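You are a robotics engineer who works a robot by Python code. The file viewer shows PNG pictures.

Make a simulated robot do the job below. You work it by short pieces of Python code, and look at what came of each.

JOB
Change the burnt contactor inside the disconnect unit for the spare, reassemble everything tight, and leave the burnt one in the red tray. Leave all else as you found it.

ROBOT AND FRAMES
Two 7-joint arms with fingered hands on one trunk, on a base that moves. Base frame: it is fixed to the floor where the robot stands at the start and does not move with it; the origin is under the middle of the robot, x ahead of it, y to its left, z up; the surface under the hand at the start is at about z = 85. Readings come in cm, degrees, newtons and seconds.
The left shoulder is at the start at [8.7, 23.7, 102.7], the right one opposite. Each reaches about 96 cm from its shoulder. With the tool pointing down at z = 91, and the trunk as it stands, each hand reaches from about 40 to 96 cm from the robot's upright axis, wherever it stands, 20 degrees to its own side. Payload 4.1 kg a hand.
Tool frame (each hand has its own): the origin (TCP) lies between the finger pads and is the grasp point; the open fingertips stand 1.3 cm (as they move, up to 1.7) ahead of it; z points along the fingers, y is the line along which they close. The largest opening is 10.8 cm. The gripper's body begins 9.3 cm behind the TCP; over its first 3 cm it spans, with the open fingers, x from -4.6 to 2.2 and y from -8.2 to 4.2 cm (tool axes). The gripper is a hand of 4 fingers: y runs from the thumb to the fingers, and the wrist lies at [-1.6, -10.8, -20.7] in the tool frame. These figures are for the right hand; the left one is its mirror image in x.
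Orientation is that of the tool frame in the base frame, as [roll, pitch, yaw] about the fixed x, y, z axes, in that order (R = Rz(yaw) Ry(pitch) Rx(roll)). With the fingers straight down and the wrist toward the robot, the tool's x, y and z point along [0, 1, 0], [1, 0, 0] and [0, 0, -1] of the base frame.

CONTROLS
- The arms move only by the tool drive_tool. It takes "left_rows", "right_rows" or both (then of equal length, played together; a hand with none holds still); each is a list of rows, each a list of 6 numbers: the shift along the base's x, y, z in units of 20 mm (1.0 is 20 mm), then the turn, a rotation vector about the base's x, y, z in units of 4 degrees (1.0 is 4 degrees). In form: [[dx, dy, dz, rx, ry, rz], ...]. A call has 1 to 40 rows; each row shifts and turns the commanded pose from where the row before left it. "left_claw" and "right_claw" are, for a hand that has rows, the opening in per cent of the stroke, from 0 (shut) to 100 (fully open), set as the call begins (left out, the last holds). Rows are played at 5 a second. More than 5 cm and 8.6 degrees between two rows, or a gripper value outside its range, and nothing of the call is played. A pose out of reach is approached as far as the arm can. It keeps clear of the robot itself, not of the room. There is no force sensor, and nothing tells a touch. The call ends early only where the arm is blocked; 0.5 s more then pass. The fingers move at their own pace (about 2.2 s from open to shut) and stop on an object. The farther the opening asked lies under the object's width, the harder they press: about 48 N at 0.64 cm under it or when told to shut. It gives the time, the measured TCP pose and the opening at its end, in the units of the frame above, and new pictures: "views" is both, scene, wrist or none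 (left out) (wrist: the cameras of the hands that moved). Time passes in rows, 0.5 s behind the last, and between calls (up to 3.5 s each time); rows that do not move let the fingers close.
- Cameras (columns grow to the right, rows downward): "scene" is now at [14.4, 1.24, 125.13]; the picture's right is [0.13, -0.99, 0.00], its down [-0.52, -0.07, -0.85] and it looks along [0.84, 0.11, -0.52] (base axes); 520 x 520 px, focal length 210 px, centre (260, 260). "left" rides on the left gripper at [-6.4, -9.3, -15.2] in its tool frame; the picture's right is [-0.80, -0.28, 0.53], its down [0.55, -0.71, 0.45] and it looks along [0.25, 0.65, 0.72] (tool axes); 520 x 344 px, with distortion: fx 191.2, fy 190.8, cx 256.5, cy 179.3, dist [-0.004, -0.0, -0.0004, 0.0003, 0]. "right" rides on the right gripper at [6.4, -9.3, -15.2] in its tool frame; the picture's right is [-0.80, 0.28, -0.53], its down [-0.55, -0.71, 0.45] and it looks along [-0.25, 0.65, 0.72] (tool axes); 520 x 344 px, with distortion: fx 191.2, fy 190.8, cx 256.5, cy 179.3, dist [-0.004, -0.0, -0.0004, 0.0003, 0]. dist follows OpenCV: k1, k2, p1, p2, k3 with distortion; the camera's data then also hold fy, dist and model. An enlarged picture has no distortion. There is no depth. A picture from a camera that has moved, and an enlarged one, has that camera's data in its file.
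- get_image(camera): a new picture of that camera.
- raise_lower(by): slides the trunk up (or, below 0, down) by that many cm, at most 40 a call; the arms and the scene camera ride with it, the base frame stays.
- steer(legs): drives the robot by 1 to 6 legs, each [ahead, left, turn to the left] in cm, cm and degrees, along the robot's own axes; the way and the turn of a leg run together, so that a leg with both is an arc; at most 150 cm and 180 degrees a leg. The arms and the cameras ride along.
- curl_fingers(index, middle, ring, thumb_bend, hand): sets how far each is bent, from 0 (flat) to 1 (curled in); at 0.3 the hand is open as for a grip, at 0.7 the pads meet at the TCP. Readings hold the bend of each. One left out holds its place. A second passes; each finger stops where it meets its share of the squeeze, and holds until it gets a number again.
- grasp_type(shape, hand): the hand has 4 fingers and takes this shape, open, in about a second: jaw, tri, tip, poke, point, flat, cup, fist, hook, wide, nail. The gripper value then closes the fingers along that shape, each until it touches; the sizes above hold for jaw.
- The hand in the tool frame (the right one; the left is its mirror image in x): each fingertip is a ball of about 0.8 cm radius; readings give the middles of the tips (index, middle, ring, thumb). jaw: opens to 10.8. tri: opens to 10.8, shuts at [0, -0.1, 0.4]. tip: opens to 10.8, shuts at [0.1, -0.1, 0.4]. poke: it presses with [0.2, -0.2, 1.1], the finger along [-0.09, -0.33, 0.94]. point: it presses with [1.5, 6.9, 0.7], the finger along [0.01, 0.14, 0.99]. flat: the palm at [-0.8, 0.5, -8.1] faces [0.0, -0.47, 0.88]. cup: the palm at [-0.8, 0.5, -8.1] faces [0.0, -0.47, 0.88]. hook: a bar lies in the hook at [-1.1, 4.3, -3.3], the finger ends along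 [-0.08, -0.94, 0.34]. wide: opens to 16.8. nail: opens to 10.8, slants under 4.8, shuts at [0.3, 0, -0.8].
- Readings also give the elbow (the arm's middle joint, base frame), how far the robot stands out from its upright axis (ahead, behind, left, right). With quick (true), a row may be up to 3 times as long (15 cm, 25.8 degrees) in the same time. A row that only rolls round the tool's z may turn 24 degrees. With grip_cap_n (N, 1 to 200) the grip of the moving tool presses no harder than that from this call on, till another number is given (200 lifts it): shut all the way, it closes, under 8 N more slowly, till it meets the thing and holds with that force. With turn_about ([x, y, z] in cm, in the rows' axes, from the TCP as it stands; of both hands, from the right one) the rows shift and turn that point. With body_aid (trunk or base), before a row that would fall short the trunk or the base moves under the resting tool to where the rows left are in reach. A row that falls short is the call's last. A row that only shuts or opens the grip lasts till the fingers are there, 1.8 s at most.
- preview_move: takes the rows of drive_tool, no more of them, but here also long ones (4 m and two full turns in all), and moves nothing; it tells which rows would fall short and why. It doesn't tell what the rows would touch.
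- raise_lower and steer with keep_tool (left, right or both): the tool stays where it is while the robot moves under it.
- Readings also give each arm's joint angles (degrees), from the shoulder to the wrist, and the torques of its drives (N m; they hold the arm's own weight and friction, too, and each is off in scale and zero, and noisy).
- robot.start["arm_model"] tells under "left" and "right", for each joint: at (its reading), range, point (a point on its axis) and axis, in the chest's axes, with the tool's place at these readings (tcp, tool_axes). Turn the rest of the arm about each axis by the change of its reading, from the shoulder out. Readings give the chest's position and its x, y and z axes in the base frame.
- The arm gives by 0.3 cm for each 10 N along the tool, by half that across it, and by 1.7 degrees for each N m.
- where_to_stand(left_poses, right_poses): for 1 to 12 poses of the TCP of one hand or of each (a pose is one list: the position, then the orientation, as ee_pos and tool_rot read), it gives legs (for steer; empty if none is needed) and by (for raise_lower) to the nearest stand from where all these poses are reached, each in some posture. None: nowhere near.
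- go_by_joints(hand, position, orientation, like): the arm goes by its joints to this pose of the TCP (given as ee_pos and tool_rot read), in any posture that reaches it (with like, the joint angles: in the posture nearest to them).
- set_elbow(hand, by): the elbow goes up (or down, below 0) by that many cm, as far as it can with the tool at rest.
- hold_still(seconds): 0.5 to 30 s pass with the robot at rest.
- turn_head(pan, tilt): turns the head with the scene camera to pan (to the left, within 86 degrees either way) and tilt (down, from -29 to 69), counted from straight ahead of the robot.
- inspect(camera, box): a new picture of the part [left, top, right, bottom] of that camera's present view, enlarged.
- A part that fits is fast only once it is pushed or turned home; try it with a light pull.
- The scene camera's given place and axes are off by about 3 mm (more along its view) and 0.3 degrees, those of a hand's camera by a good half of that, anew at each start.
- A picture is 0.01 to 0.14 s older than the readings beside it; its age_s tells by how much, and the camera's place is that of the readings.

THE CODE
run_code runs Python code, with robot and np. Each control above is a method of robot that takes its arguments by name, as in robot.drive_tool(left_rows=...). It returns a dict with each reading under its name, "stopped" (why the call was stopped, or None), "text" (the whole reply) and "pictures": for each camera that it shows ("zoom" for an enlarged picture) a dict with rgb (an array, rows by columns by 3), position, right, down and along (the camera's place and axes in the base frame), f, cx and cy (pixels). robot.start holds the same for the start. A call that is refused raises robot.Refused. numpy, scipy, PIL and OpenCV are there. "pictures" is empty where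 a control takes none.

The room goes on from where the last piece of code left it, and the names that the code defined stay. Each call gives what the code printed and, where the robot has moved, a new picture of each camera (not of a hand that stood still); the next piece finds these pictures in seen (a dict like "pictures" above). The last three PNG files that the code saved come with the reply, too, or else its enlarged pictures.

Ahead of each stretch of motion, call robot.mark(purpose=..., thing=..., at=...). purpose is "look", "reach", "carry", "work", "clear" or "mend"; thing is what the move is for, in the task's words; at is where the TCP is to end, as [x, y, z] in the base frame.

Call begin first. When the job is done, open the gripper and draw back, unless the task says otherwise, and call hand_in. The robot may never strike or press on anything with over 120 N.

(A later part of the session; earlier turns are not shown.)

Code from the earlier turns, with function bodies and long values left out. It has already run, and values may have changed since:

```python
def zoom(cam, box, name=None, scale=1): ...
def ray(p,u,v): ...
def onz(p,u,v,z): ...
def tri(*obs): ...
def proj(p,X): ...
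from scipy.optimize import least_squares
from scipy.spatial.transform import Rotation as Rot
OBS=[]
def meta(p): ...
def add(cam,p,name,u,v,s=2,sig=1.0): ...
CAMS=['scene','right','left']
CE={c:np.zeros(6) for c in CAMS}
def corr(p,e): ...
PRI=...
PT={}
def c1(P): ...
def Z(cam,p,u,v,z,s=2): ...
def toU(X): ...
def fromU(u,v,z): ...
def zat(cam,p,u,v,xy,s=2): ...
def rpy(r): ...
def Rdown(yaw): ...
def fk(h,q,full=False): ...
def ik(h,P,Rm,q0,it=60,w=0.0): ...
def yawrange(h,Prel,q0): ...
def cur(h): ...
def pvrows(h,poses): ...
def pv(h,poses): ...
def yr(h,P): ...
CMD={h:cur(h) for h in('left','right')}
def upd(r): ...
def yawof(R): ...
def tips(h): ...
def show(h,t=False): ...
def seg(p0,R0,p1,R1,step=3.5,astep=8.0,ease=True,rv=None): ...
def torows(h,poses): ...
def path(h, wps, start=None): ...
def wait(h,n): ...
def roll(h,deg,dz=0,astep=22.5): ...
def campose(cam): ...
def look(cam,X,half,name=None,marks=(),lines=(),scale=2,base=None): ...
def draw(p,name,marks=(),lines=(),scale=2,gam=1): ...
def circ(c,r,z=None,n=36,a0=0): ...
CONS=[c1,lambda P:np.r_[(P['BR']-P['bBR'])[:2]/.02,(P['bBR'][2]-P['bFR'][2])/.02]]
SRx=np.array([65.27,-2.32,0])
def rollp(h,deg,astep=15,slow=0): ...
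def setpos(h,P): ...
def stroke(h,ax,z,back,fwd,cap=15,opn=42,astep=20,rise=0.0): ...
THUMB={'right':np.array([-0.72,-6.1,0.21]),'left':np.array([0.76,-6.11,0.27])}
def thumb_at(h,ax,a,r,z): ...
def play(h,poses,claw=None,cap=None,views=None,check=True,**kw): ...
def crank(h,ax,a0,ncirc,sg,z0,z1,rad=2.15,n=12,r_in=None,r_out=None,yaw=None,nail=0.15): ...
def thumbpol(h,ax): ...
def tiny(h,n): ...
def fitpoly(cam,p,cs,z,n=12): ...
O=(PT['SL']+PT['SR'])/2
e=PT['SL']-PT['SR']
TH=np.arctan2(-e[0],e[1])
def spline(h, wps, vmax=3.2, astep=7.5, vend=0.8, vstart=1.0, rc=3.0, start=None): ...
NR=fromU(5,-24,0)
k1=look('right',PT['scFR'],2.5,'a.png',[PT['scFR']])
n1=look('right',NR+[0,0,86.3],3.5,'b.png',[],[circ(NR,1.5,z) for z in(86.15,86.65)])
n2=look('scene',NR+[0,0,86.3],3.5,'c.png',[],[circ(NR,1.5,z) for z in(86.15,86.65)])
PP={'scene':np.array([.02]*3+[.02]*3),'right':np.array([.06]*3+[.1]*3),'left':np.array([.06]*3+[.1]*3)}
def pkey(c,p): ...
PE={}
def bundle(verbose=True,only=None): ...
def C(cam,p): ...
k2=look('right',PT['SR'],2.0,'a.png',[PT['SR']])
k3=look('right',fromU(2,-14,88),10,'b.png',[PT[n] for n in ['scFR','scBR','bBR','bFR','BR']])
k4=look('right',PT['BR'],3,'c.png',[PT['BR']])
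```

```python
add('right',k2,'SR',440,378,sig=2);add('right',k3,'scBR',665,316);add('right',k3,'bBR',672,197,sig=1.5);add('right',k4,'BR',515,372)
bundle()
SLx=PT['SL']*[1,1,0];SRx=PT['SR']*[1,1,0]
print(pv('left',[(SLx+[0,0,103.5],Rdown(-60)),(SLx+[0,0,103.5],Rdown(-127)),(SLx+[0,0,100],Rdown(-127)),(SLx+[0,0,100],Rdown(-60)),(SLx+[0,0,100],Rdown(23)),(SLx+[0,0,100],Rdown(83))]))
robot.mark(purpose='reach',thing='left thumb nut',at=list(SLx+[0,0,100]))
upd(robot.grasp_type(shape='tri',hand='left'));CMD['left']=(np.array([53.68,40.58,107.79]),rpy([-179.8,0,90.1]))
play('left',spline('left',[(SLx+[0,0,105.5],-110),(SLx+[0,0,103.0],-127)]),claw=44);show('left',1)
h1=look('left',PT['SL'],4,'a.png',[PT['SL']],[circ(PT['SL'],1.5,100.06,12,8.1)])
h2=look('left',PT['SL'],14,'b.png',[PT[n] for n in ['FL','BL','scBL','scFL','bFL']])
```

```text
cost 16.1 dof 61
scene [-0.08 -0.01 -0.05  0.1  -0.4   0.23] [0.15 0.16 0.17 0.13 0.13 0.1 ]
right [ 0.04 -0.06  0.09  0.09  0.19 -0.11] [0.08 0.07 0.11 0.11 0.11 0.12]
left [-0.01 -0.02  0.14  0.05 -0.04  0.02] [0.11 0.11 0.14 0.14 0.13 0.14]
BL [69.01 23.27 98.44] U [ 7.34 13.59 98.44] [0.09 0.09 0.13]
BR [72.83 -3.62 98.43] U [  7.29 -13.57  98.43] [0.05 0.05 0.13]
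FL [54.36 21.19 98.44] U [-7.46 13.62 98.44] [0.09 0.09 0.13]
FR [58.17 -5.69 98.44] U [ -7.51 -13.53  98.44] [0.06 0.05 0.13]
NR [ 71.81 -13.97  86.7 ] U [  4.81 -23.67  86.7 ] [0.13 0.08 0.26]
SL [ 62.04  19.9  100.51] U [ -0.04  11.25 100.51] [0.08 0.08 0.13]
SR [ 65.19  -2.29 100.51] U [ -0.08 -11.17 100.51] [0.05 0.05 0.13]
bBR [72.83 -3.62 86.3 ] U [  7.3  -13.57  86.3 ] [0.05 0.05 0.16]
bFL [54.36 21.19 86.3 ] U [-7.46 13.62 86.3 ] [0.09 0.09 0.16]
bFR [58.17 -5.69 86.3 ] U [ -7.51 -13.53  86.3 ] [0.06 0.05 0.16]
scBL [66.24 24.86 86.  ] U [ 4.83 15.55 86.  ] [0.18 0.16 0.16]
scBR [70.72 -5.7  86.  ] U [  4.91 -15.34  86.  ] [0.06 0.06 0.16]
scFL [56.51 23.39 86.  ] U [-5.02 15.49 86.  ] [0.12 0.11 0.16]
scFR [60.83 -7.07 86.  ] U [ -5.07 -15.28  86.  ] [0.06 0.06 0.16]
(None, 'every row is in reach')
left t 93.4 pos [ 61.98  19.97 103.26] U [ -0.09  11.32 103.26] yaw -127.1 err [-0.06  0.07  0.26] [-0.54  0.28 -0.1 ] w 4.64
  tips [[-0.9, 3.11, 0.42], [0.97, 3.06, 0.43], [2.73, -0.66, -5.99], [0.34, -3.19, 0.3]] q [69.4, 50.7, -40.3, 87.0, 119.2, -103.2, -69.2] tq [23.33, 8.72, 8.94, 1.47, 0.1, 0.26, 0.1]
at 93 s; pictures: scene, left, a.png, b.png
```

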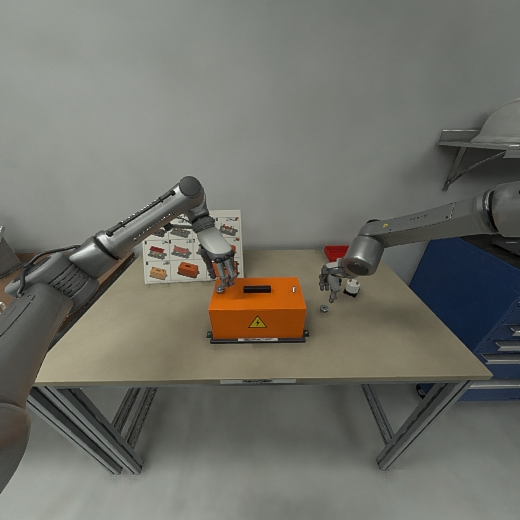

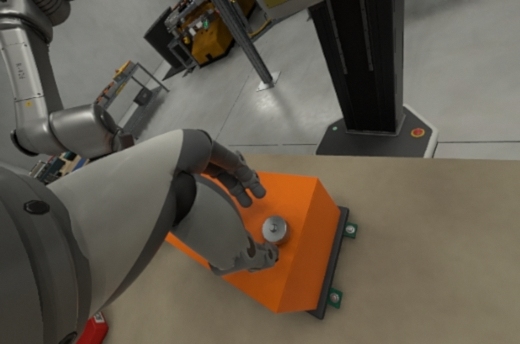

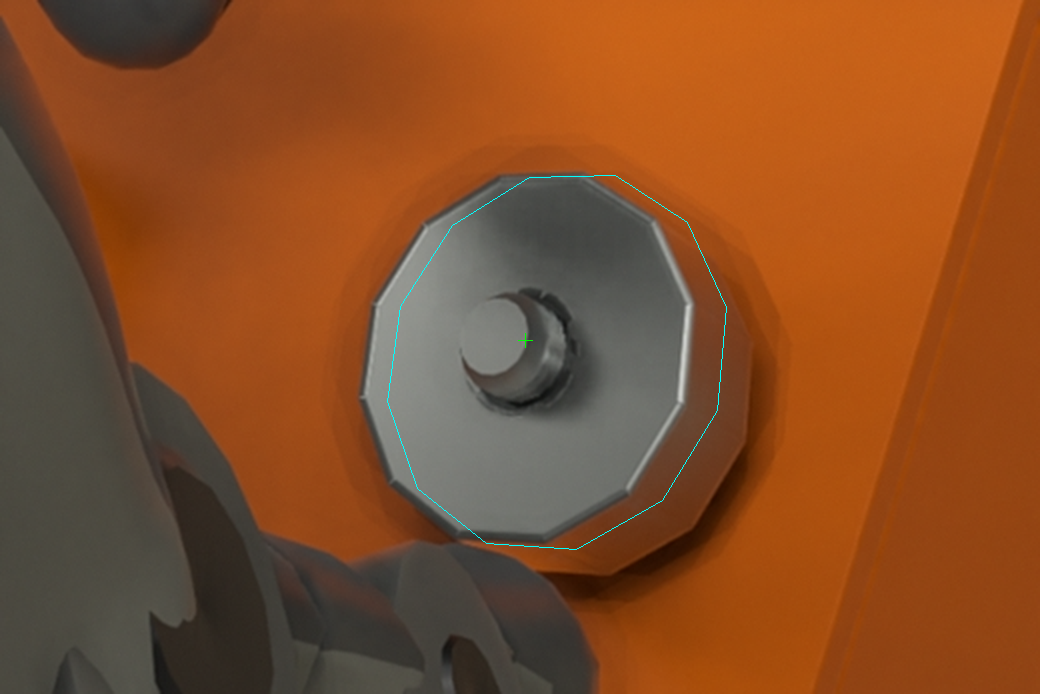

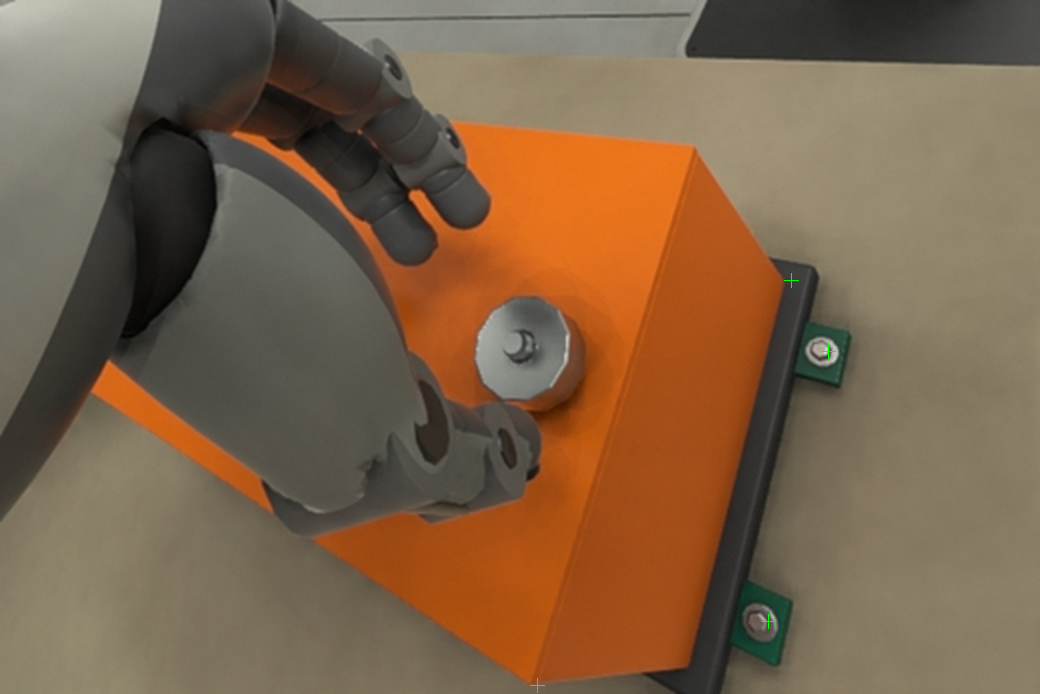

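```python
add('left',h1,'SL',494,336,sig=1.5)
for n,u,v in [('FL',695,146),('bFL',784,280),('scFL',820,351),('scBL',758,622)]: add('left',h2,n,u,v)
bundle(only=['SL','SR'])
SLx=PT['SL']*[1,1,0];SRx=PT['SR']*[1,1,0]
play('left',spline('left',[(SLx+[0,0,99.9],)],vend=0.5));show('left')
robot.mark(purpose='work',thing='left thumb nut',at=list(SLx+[0,0,100]))
play('left',wait('left',1)+rollp('left',150,15,1),claw=0,cap=30);show('left',1)
n2=look('scene',SLx+[0,0,100.3],3,'b.png',[PT['SL']],[circ(PT['SL'],1.5,100.1,12,8.1)]);
```

```text
cost 17.6 dof 71
scene [-0.02 -0.05  0.05  0.1  -0.41  0.21] [0.14 0.15 0.14 0.13 0.13 0.08]
right [ 0.06 -0.08  0.08  0.1   0.2  -0.12] [0.08 0.07 0.11 0.11 0.11 0.11]
left [ 0.08 -0.05  0.12  0.07 -0.01 -0.05] [0.09 0.08 0.12 0.12 0.12 0.12]
SL [ 62.03  19.82 100.56] U [ -0.06  11.16 100.56] [0.06 0.06 0.12]
SR [ 65.18  -2.32 100.56] U [ -0.09 -11.2  100.56] [0.04 0.04 0.12]
left t 94.7 pos [ 62.03  19.86 100.15] U [ -0.05  11.2  100.15] yaw -127.1 err [0.   0.04 0.25] [-0.54  0.28 -0.1 ] w 4.64
left t 99.0 pos [ 61.98  19.85 100.19] U [ -0.1   11.2  100.19] yaw 22.9 err [-0.05  0.03  0.29] [ 0.12 -0.28 -0.1 ] w 1.85
  tips [[-0.98, 1.59, 0.46], [0.96, 1.65, 0.41], [2.68, -0.52, -7.14], [0.09, -1.9, 0.25]] q [64.5, 55.7, -57.0, 127.6, 48.2, -105.3, 97.9] tq [19.38, 9.1, 9.35, 1.03, -1.52, -1.14, -0.08]
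at 99 s; pictures: scene, left, b.png
```

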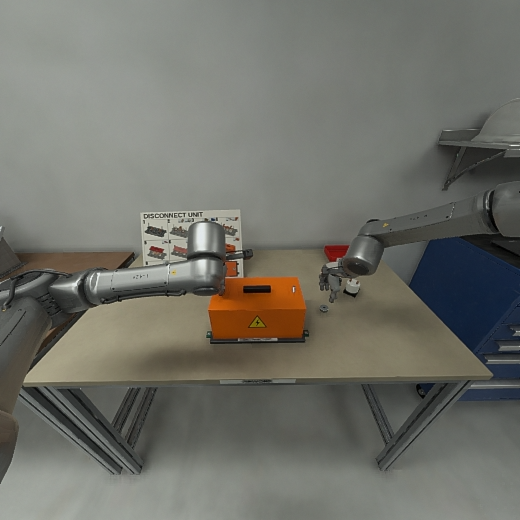

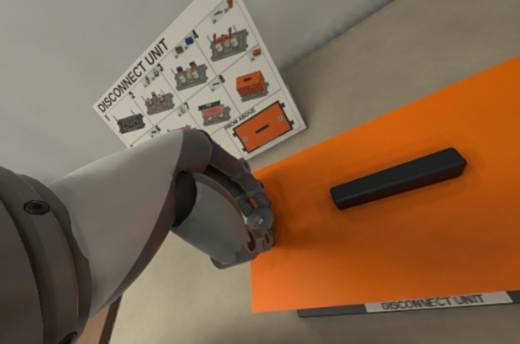

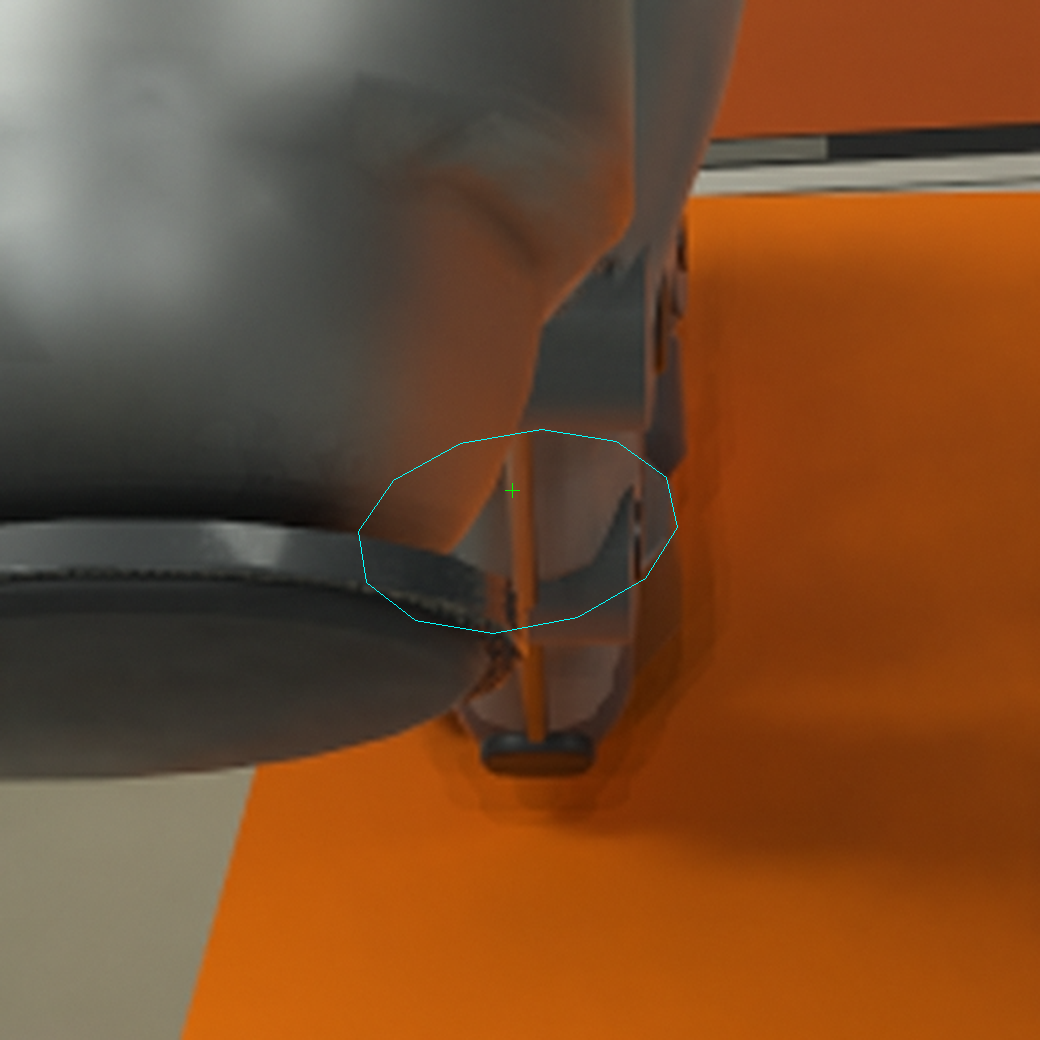

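```python
def chain(h,*fs):
    sv=CMD[h];ps=[]
    for f in fs:
        ps+=f();CMD[h]=ps[-1]
    CMD[h]=sv;return ps
def to_crank(h,ax,a,z,yaw):
    R=Rdown(yaw);P=np.array([ax[0]+2.5*np.cos(np.radians(a)),ax[1]+2.5*np.sin(np.radians(a)),z])-R.apply(THUMB[h])
    return seg(*CMD[h],P,R,step=0.55)
ps=chain('left',lambda:to_crank('left',SLx,210,99.35,-10),lambda:crank('left',SLx,210,2+2/3,1,99.35,99.7,rad=1.55,r_in=2.5))
play('left',ps,claw=100);show('left',1)
print(thumbpol('left',SLx))
n2=look('scene',SLx+[0,0,100.3],3,'b.png',[PT['SL']],[circ(PT['SL'],1.5,z) for z in (100.12,100.62)]);
n1=look('left',SLx+[0,0,100.3],3,'a.png')
```

```text
left t 108.6 pos [ 67.82  19.63 100.19] U [  5.65  10.15 100.19] yaw -10.2 err [-0.09  0.07  0.22] [ 0.12  0.08 -0.2 ] w 10.38
  tips [[-1.02, 6.11, 0.43], [0.9, 6.04, 0.45], [2.71, -0.66, -5.99], [0.86, -7.12, -0.21]] q [63.5, 59.4, -54.8, 116.6, 54.4, -77.3, 59.2] tq [20.3, 8.05, 9.93, 0.13, -1.51, 0.76, 0.14]
(np.float64(118.94320845693781), np.float64(2.1959111155040425), np.float64(100.41392706173694))
at 110 s; pictures: scene, left, b.png, a.png
```

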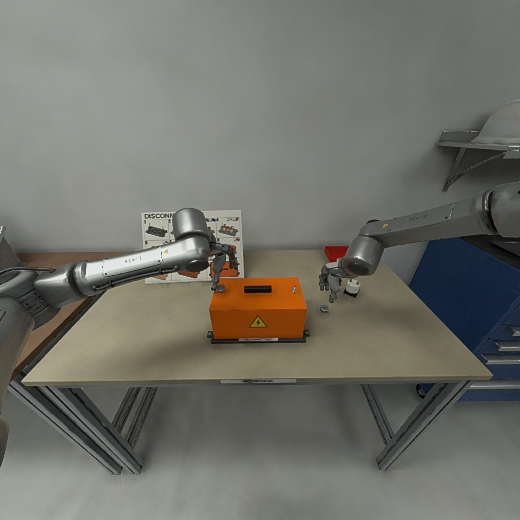

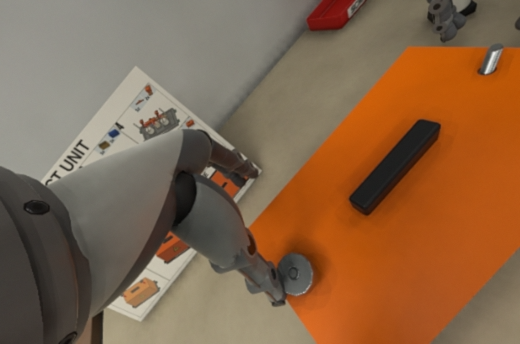

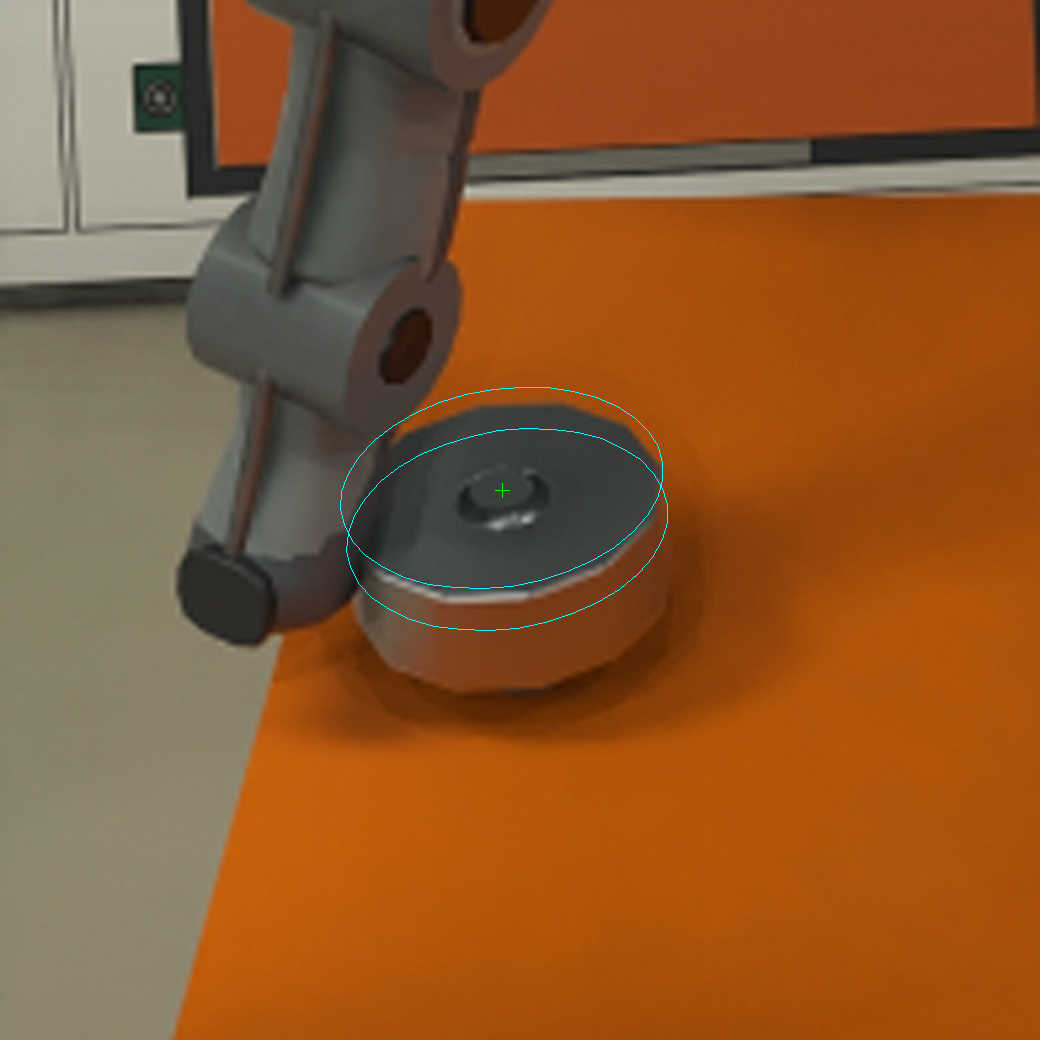

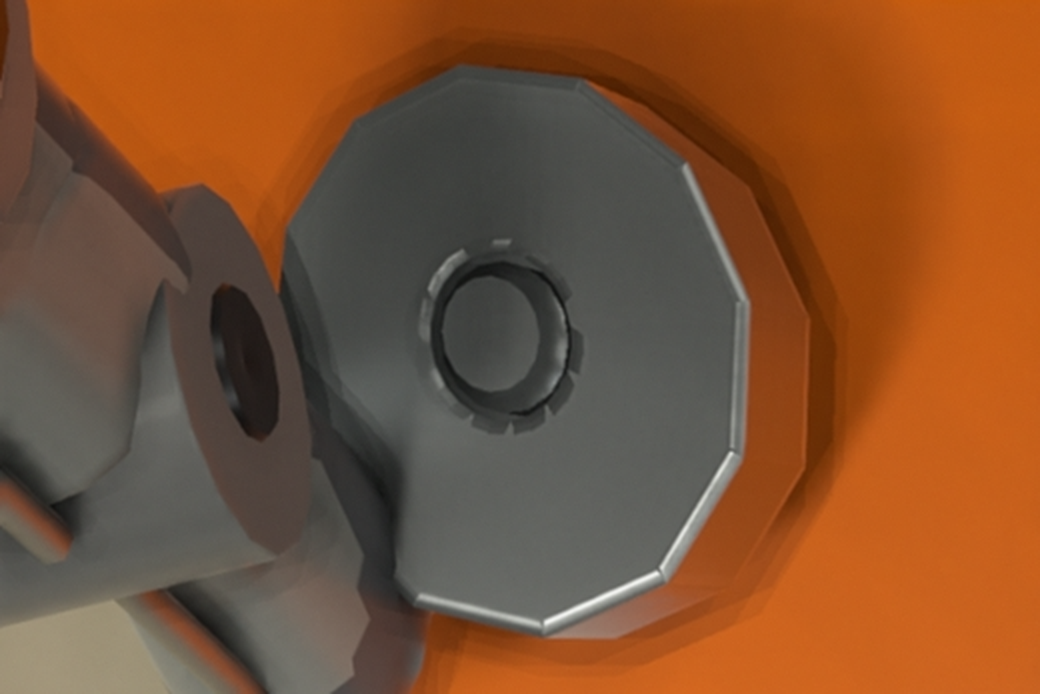

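```python
play('left',crank('left',SLx,90,2+1/6,1,99.6,99.8,rad=1.55,r_out=2.0));show('left',1)
print(thumbpol('left',SLx))
n2=look('scene',SLx+[0,0,100.3],3,'b.png',[PT['SL']],[circ(PT['SL'],1.5,z) for z in (100.62,)]);
n1=look('left',SLx+[0,0,100.3],3,'a.png')
```

```text
left t 116.0 pos [ 65.98  19.07 100.29] U [  3.74   9.86 100.29] yaw -11.1 err [-0.2   0.06  0.22] [ 0.2  -0.04 -1.1 ] w 10.06
  tips [[-1.02, 6.11, 0.43], [0.9, 6.04, 0.45], [2.71, -0.66, -5.99], [0.79, -5.97, 0.11]] q [64.0, 60.6, -55.4, 120.0, 54.7, -77.9, 61.0] tq [21.29, 6.33, 10.92, 0.18, -1.64, 1.37, 0.33]
(np.float64(146.07365182744857), np.float64(2.113837875826614), np.float64(100.18275828477567))
at 117 s; pictures: scene, left, b.png, a.png
```

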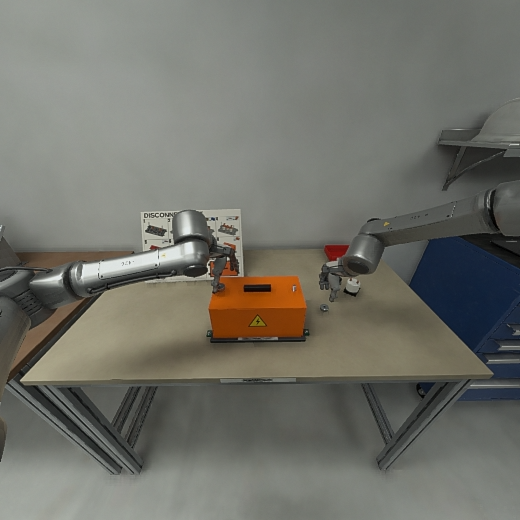

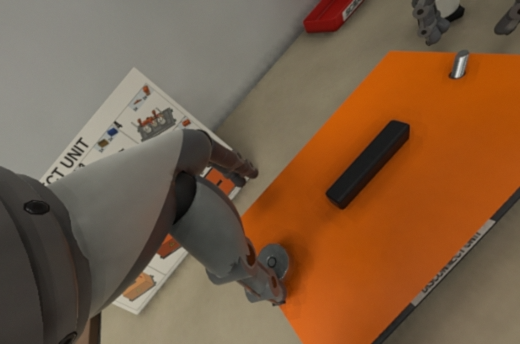

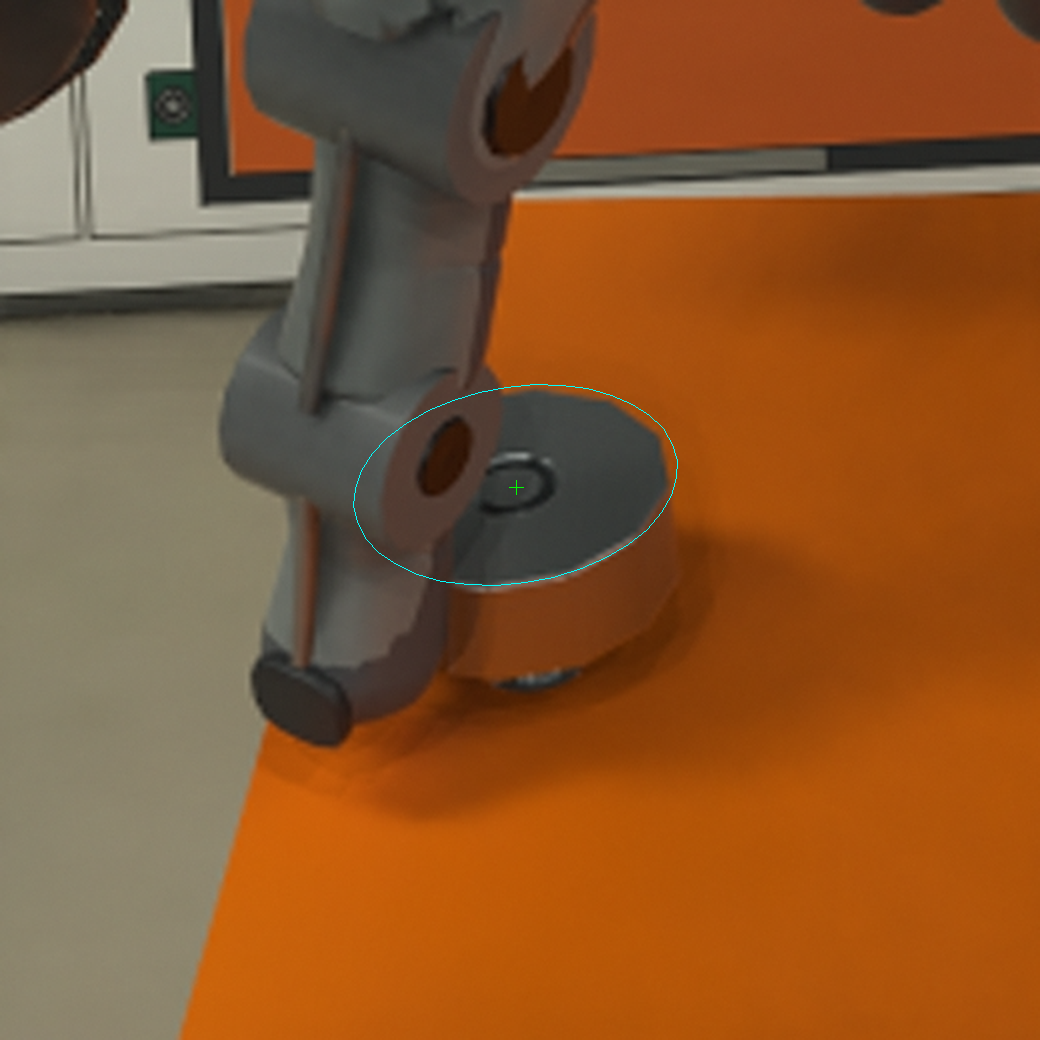

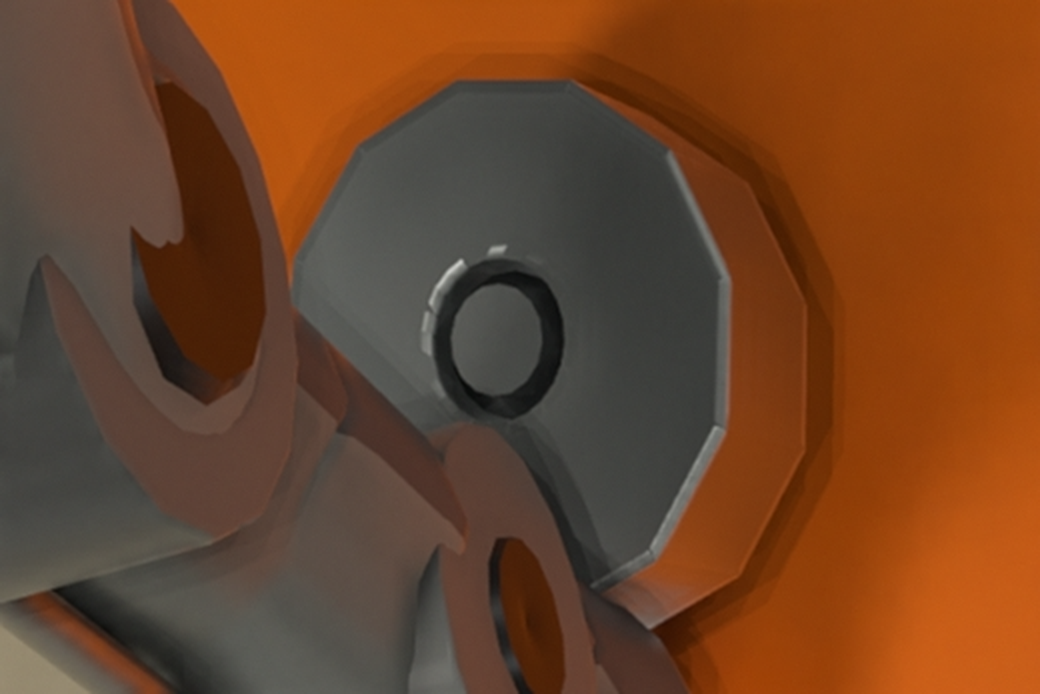

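```python
s,a=fitpoly('left',n1,[(294,277),(360,147),(458,81),(573,81),(671,150),(731,278),(726,429),(654,555)],100.6);print(s,a)
yg=a+15+30*round((-70-a-15)/30);print('grip yaw',yg)
robot.mark(purpose='reach',thing='left thumb nut',at=list(SLx+[0,0,100.3]))
p,R=CMD['left']
play('left',path('left',[(SLx+[0,0,100.25],yg,1.0)]),claw=40);show('left')
robot.mark(purpose='work',thing='left thumb nut',at=list(SLx+[0,0,101.1]))
play('left',wait('left',1)+rollp('left',60,15),claw=0,cap=12);show('left',1)
play('left',path('left',[(SLx+[0,0,101.0],None,0.3)]));show('left',1)
n2=look('scene',SLx+[0,0,100.3],3,'b.png',[PT['SL']],[circ(PT['SL'],1.5,z) for z in (100.6,101.3)]);
```

```text
[61.97 19.82  1.46] 8.385689644263545
grip yaw -66.61431035573645
left t 119.7 pos [ 61.92  19.82 100.59] U [ -0.17  11.18 100.59] yaw -67.1 err [-0.11  0.    0.34] [-0.26  0.11 -0.49] w 4.75
left t 122.4 pos [ 62.09  20.02 100.65] U [  0.03  11.35 100.65] yaw -6.6 err [0.06 0.2  0.4 ] [-0.11 -0.09  0.01] w 2.07
  tips [[-1.04, 1.77, 0.49], [0.98, 1.75, 0.41], [2.66, -0.51, -7.13], [0.06, -2.06, 0.38]] q [62.9, 64.6, -55.5, 128.5, 53.5, -81.5, 70.0] tq [17.62, 9.3, 8.33, -0.71, -1.17, -0.47, -0.07]
left t 123.7 pos [ 62.04  19.96 101.03] U [ -0.03  11.3  101.03] yaw -6.7 err [0.01 0.14 0.03] [-0.08  0.21 -0.09] w 1.96
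  tips [[-1.01, 1.82, 0.49], [0.81, 1.7, 0.44], [2.66, -0.51, -7.13], [0.06, -2.06, 0.38]] q [63.3, 64.8, -55.3, 128.6, 54.2, -81.8, 69.7] tq [23.24, 10.52, 13.58, -0.35, -2.6, 0.36, 0.05]
at 124 s; pictures: scene, left, b.png
```

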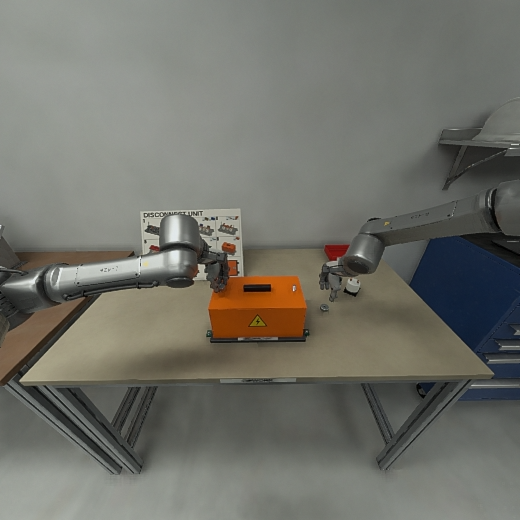

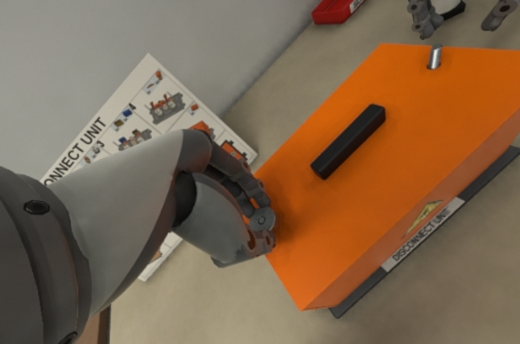

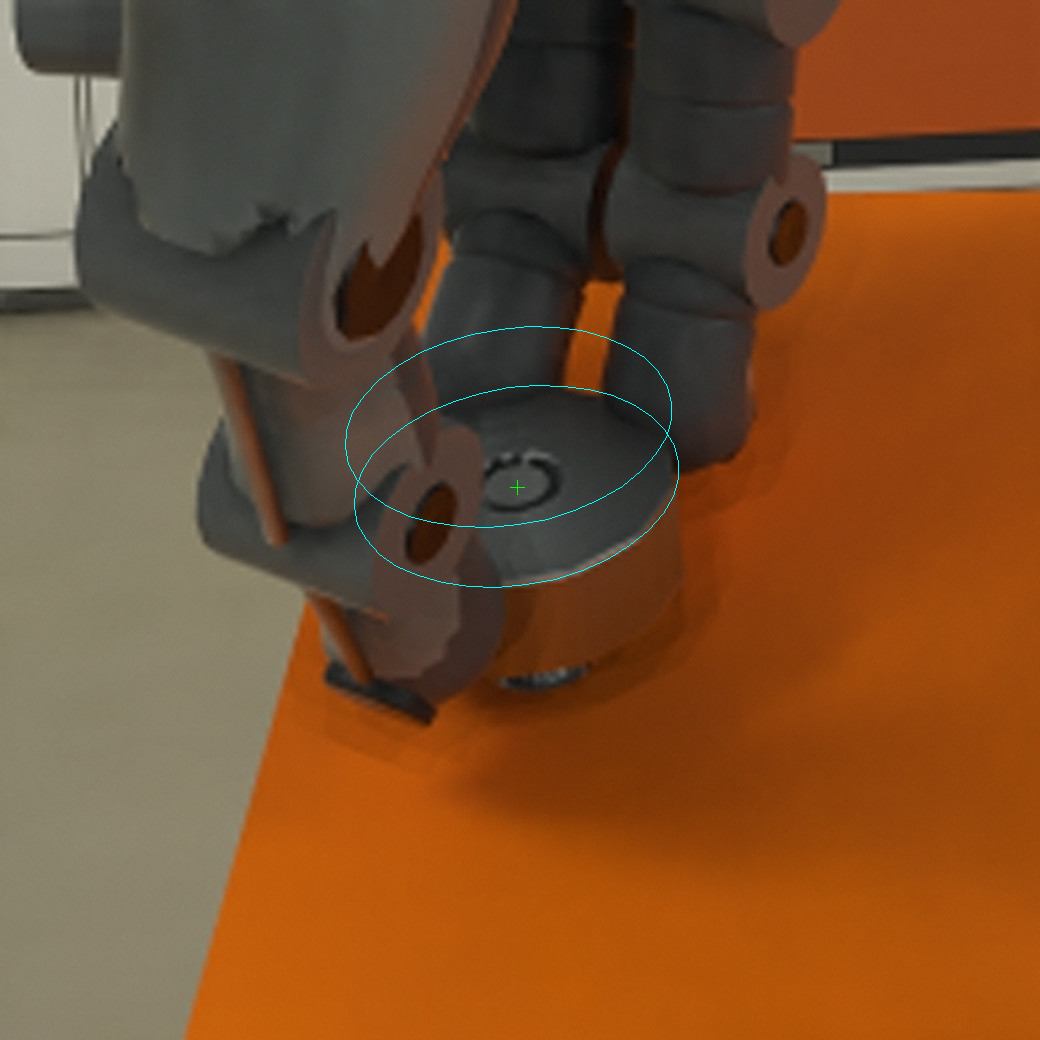

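```python
ps=chain('left',lambda:path('left',[(SLx+[0,0,100.65],None,0.4)]),lambda:rollp('left',105,15))
play('left',ps);show('left',1)
n2=look('scene',SLx+[0,0,100.3],3,'b.png',[PT['SL']],[circ(PT['SL'],1.5,z) for z in (100.6,101.3)]);
n1=look('left',SLx+[0,0,100.3],3,'a.png')
```

```text
left t 126.0 pos [ 61.93  19.93 101.1 ] U [ -0.14  11.29 101.1 ] yaw 98.1 err [-0.1   0.11  0.45] [ 0.21 -0.07 -0.29] w 2.11
  tips [[-0.96, 1.66, 0.43], [1.08, 1.51, 0.41], [2.66, -0.51, -7.13], [0.06, -2.06, 0.38]] q [100.8, 47.3, -92.9, 104.9, 99.0, -110.3, 171.9] tq [23.34, 5.89, 7.65, -3.6, -1.66, -0.7, 0.12]
at 126 s; pictures: scene, left, b.png, a.png
```

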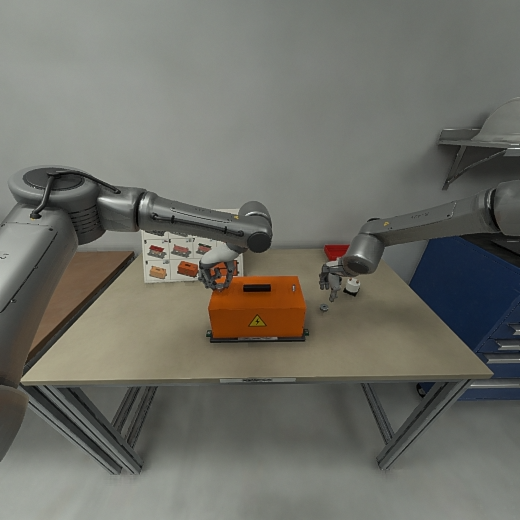

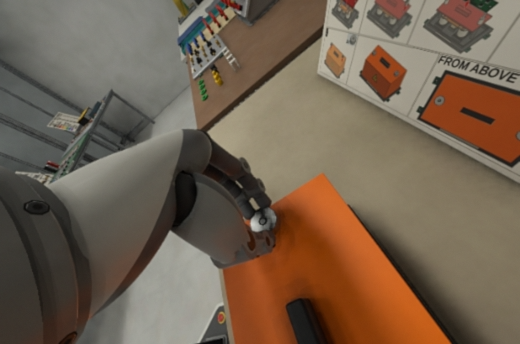

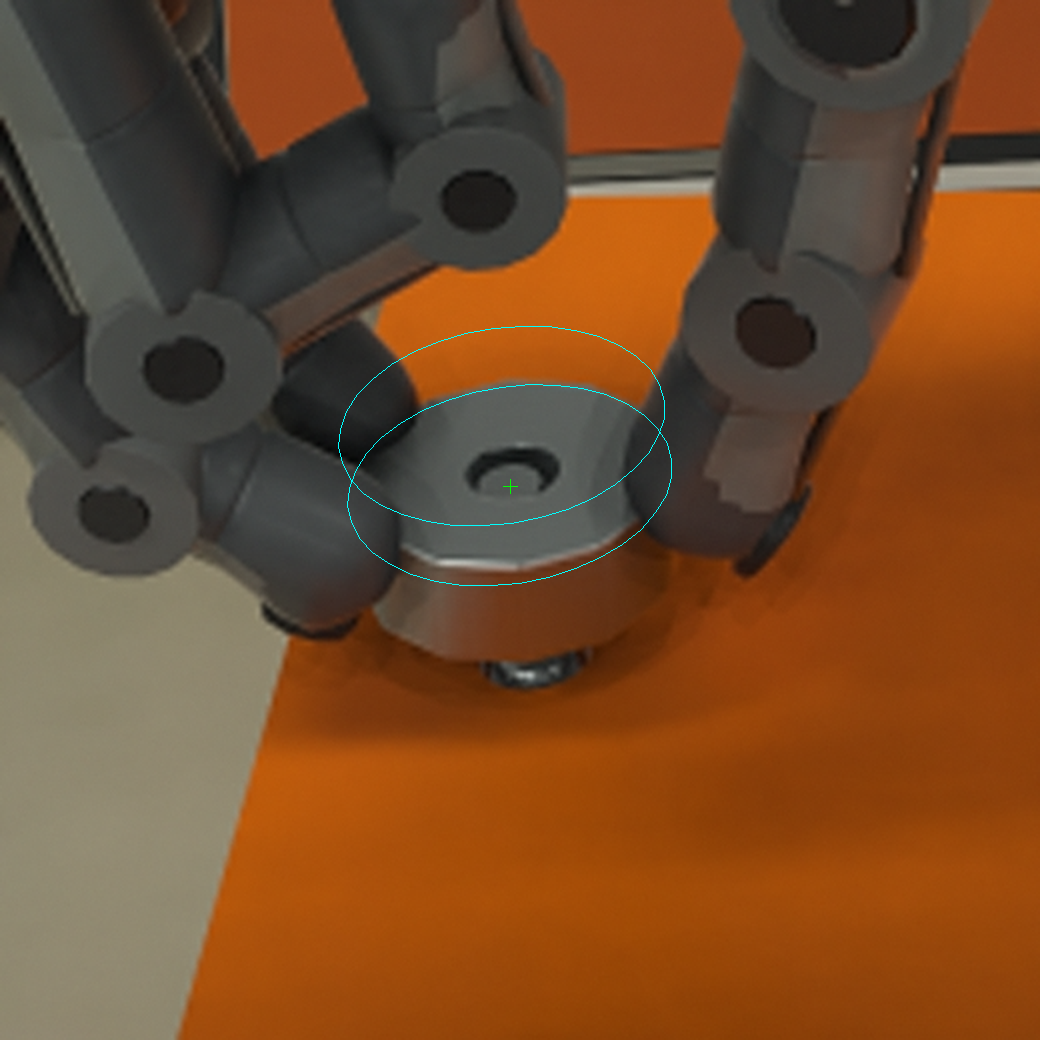

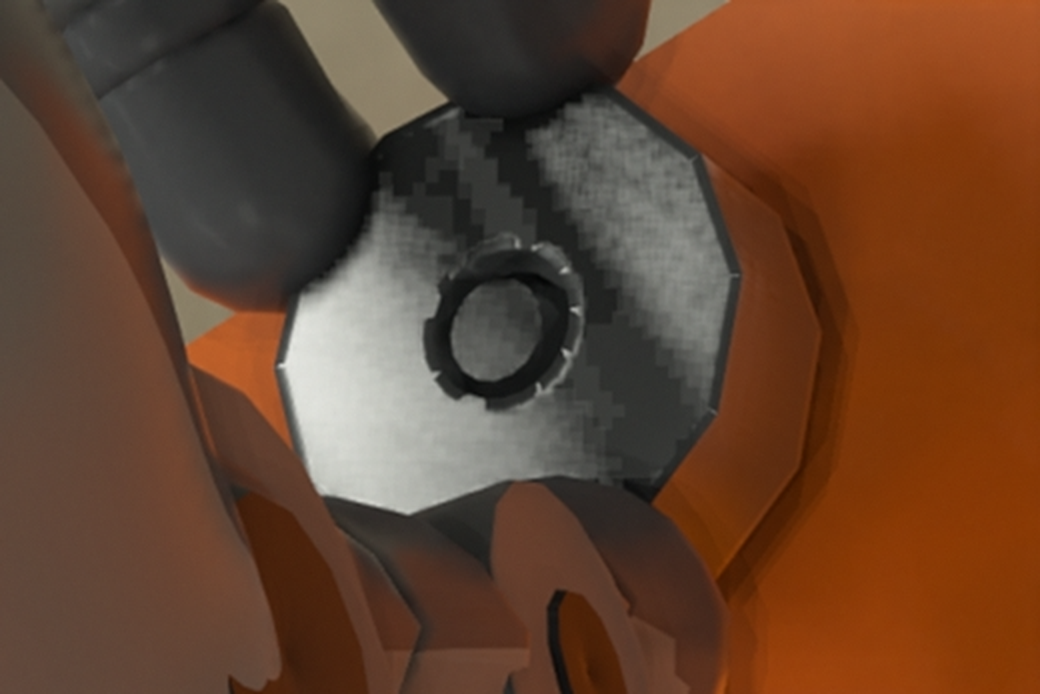

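```python
s,a=fitpoly('left',n1,[(278,367),(698,155),(741,277),(717,412),(612,88),(412,514)],100.75);print(s,a)
yg=a+15+30*round((5-a-15)/30);print('grip yaw',yg)
robot.mark(purpose='mend',thing='left thumb nut',at=list(SLx+[0,0,100.3]))
ps=chain('left',lambda:wait('left',1),lambda:rollp('left',yg-yawof(CMD['left'][1])+8,22),lambda:path('left',[(SLx+[0,0,100.05],yg,0.6)]))
play('left',ps,claw=41);show('left')
play('left',wait('left',1),claw=0,cap=12);show('left',1)
robot.mark(purpose='work',thing='left thumb nut',at=list(SLx+[0,0,101.1]))
play('left',path('left',[(SLx+[0,0,100.8],None,0.4)]));show('left',1)
n2=look('scene',SLx+[0,0,100.3],3,'b.png',[PT['SL']],[circ(PT['SL'],1.5,z) for z in (100.6,101.3)]);
n1=look('left',SLx+[0,0,100.8],3,'a.png')
```

```text
[62.26 19.87  1.43] -13.270950860778614
grip yaw 1.7290491392213863
left t 129.1 pos [ 61.97  19.94 100.21] U [ -0.1   11.29 100.21] yaw 1.5 err [-0.06  0.12  0.16] [ 0.21 -0.39 -0.23] w 4.49
left t 130.6 pos [ 62.    19.92 100.32] U [ -0.07  11.27 100.32] yaw 1.7 err [-0.03  0.1   0.27] [ 0.01 -0.3  -0.03] w 2.21
  tips [[-0.98, 1.71, 0.51], [0.99, 1.71, 0.4], [2.75, -0.84, -6.23], [0.07, -2.17, 0.21]] q [98.4, 70.5, -102.7, 129.8, 52.9, -62.7, 95.2] tq [18.31, 4.04, 8.76, -1.6, -1.04, 0.02, 0.01]
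left t 131.5 pos [ 61.85  19.83 101.04] U [ -0.24  11.2  101.04] yaw 1.7 err [-0.18  0.01  0.24] [ 0.01 -0.3  -0.03] w 2.04
  tips [[-0.83, 1.72, 0.46], [0.88, 1.59, 0.42], [2.74, -0.59, -7.02], [0.08, -1.98, 0.38]] q [99.1, 70.7, -102.3, 129.9, 53.9, -63.0, 94.7] tq [18.8, 3.01, 9.86, -1.63, -1.19, 0.31, 0.15]
at 131 s; pictures: scene, left, b.png, a.png
```

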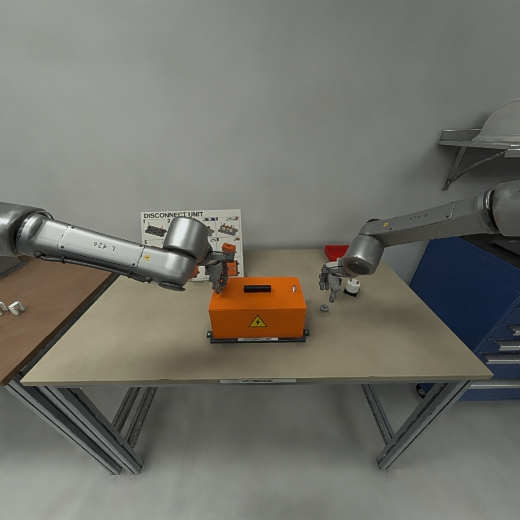

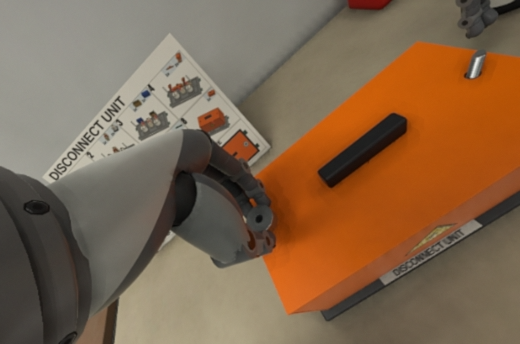

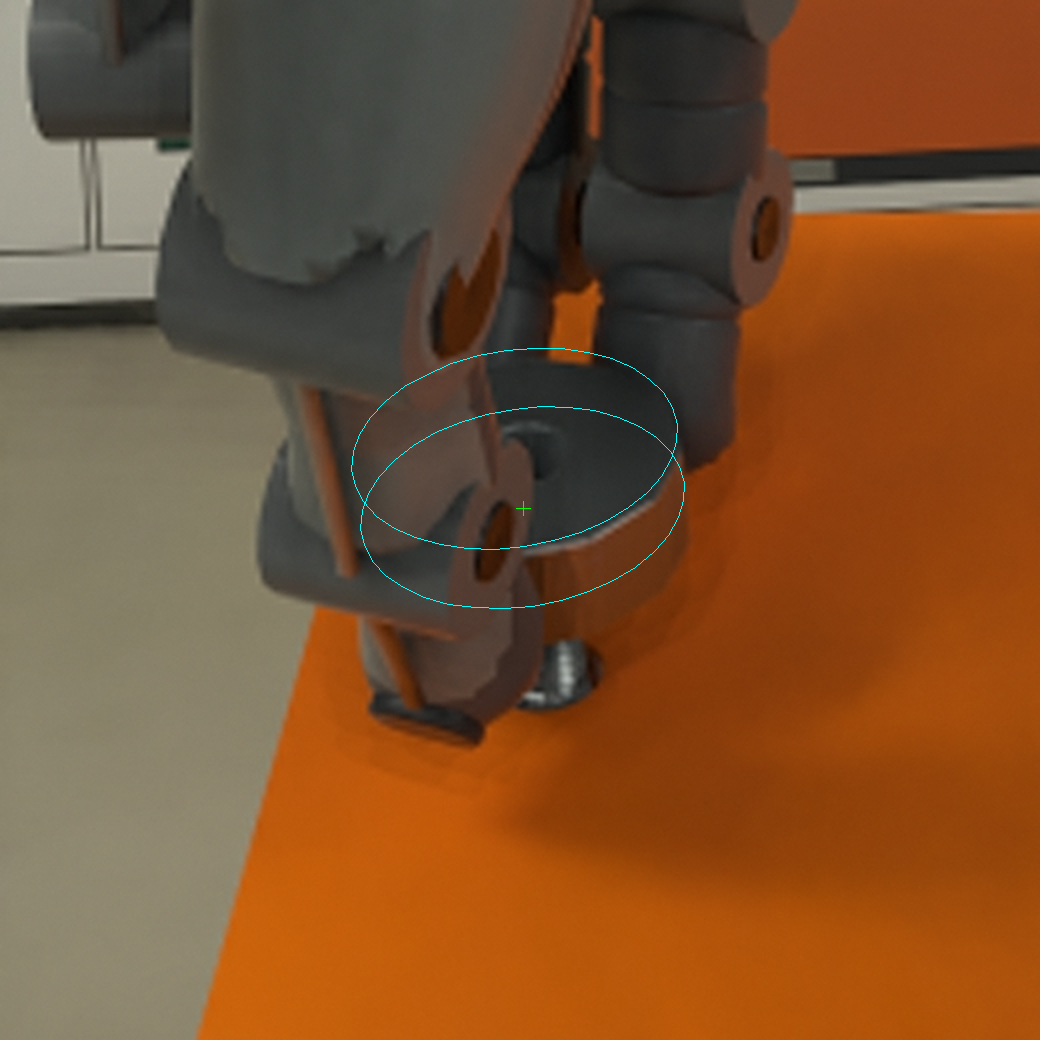

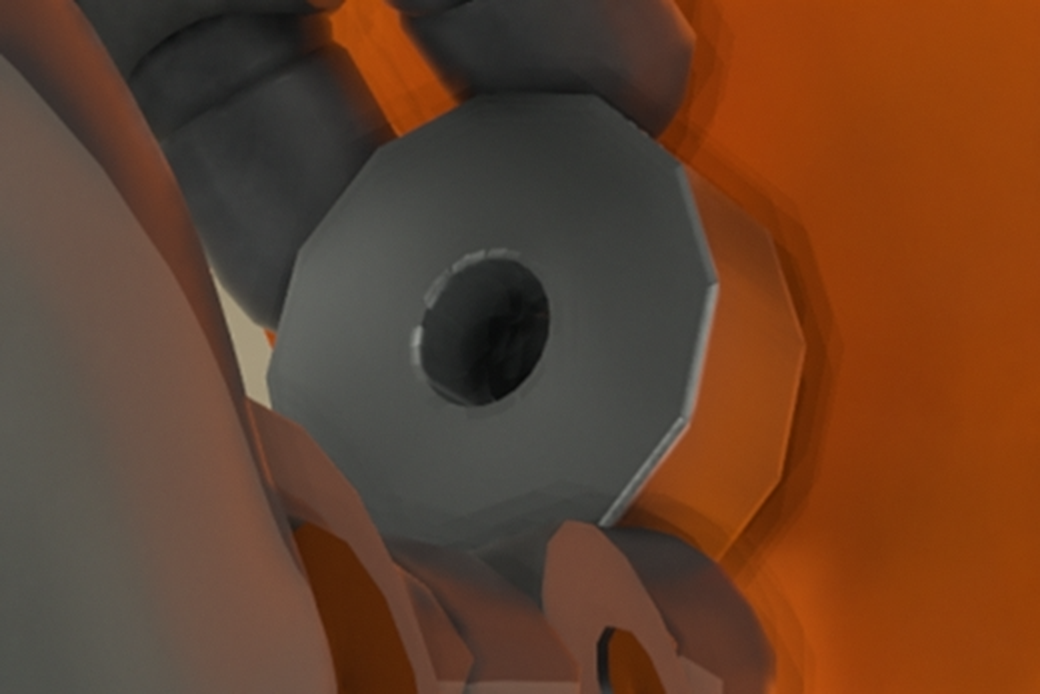

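```python
NL=fromU(5,24,0)
robot.mark(purpose='carry',thing='left thumb nut',at=list(NL+[0,0,86.15]))
play('left',spline('left',[(SLx+[0,0,104.5],),(NL+[0,0,103],),(NL+[0,0,86.15],)],vstart=0.6,vend=0.4,rc=2.0));show('left',1)
robot.mark(purpose='clear',thing='left thumb nut',at=list(NL+[0,0,92]))
play('left',wait('left',1),claw=42);show('left')
play('left',spline('left',[(NL+[0,0,93],)]));show('left')
n1=look('left',NL+[0,0,86.3],3.5,'b.png',[],[circ(NL,1.5,z) for z in(86.65,)]);n2=look('scene',NL+[0,0,86.3],3.5,'c.png',[],[circ(NL,1.5,z) for z in(86.65,)]);
k2=look('left',PT['SL']-[0,0,1],3.5,'a.png',[PT['SL']])
```

```text
left t 135.2 pos [65.11 33.38 86.42] U [ 4.92 24.15 86.42] yaw 1.7 err [-0.1   0.14  0.27] [ 0.01 -0.3  -0.03] w 1.94
  tips [[-0.89, 1.68, 0.47], [1.0, 1.4, 0.32], [2.69, -0.46, -7.08], [0.07, -2.07, 0.3]] q [78.8, 76.3, -106.2, 115.6, 35.0, -43.7, 89.9] tq [18.05, 6.79, 8.79, -0.9, -0.92, 0.12, 0.0]
left t 136.8 pos [65.11 33.36 86.41] U [ 4.92 24.13 86.41] yaw 1.6 err [-0.1   0.12  0.26] [ 0.01 -0.2  -0.13] w 4.37
left t 138.2 pos [65.24 33.39 93.29] U [ 5.05 24.14 93.29] yaw 1.6 err [0.03 0.15 0.29] [ 0.01 -0.3  -0.13] w 4.39
at 138 s; pictures: scene, left, b.png, c.png, a.png
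```

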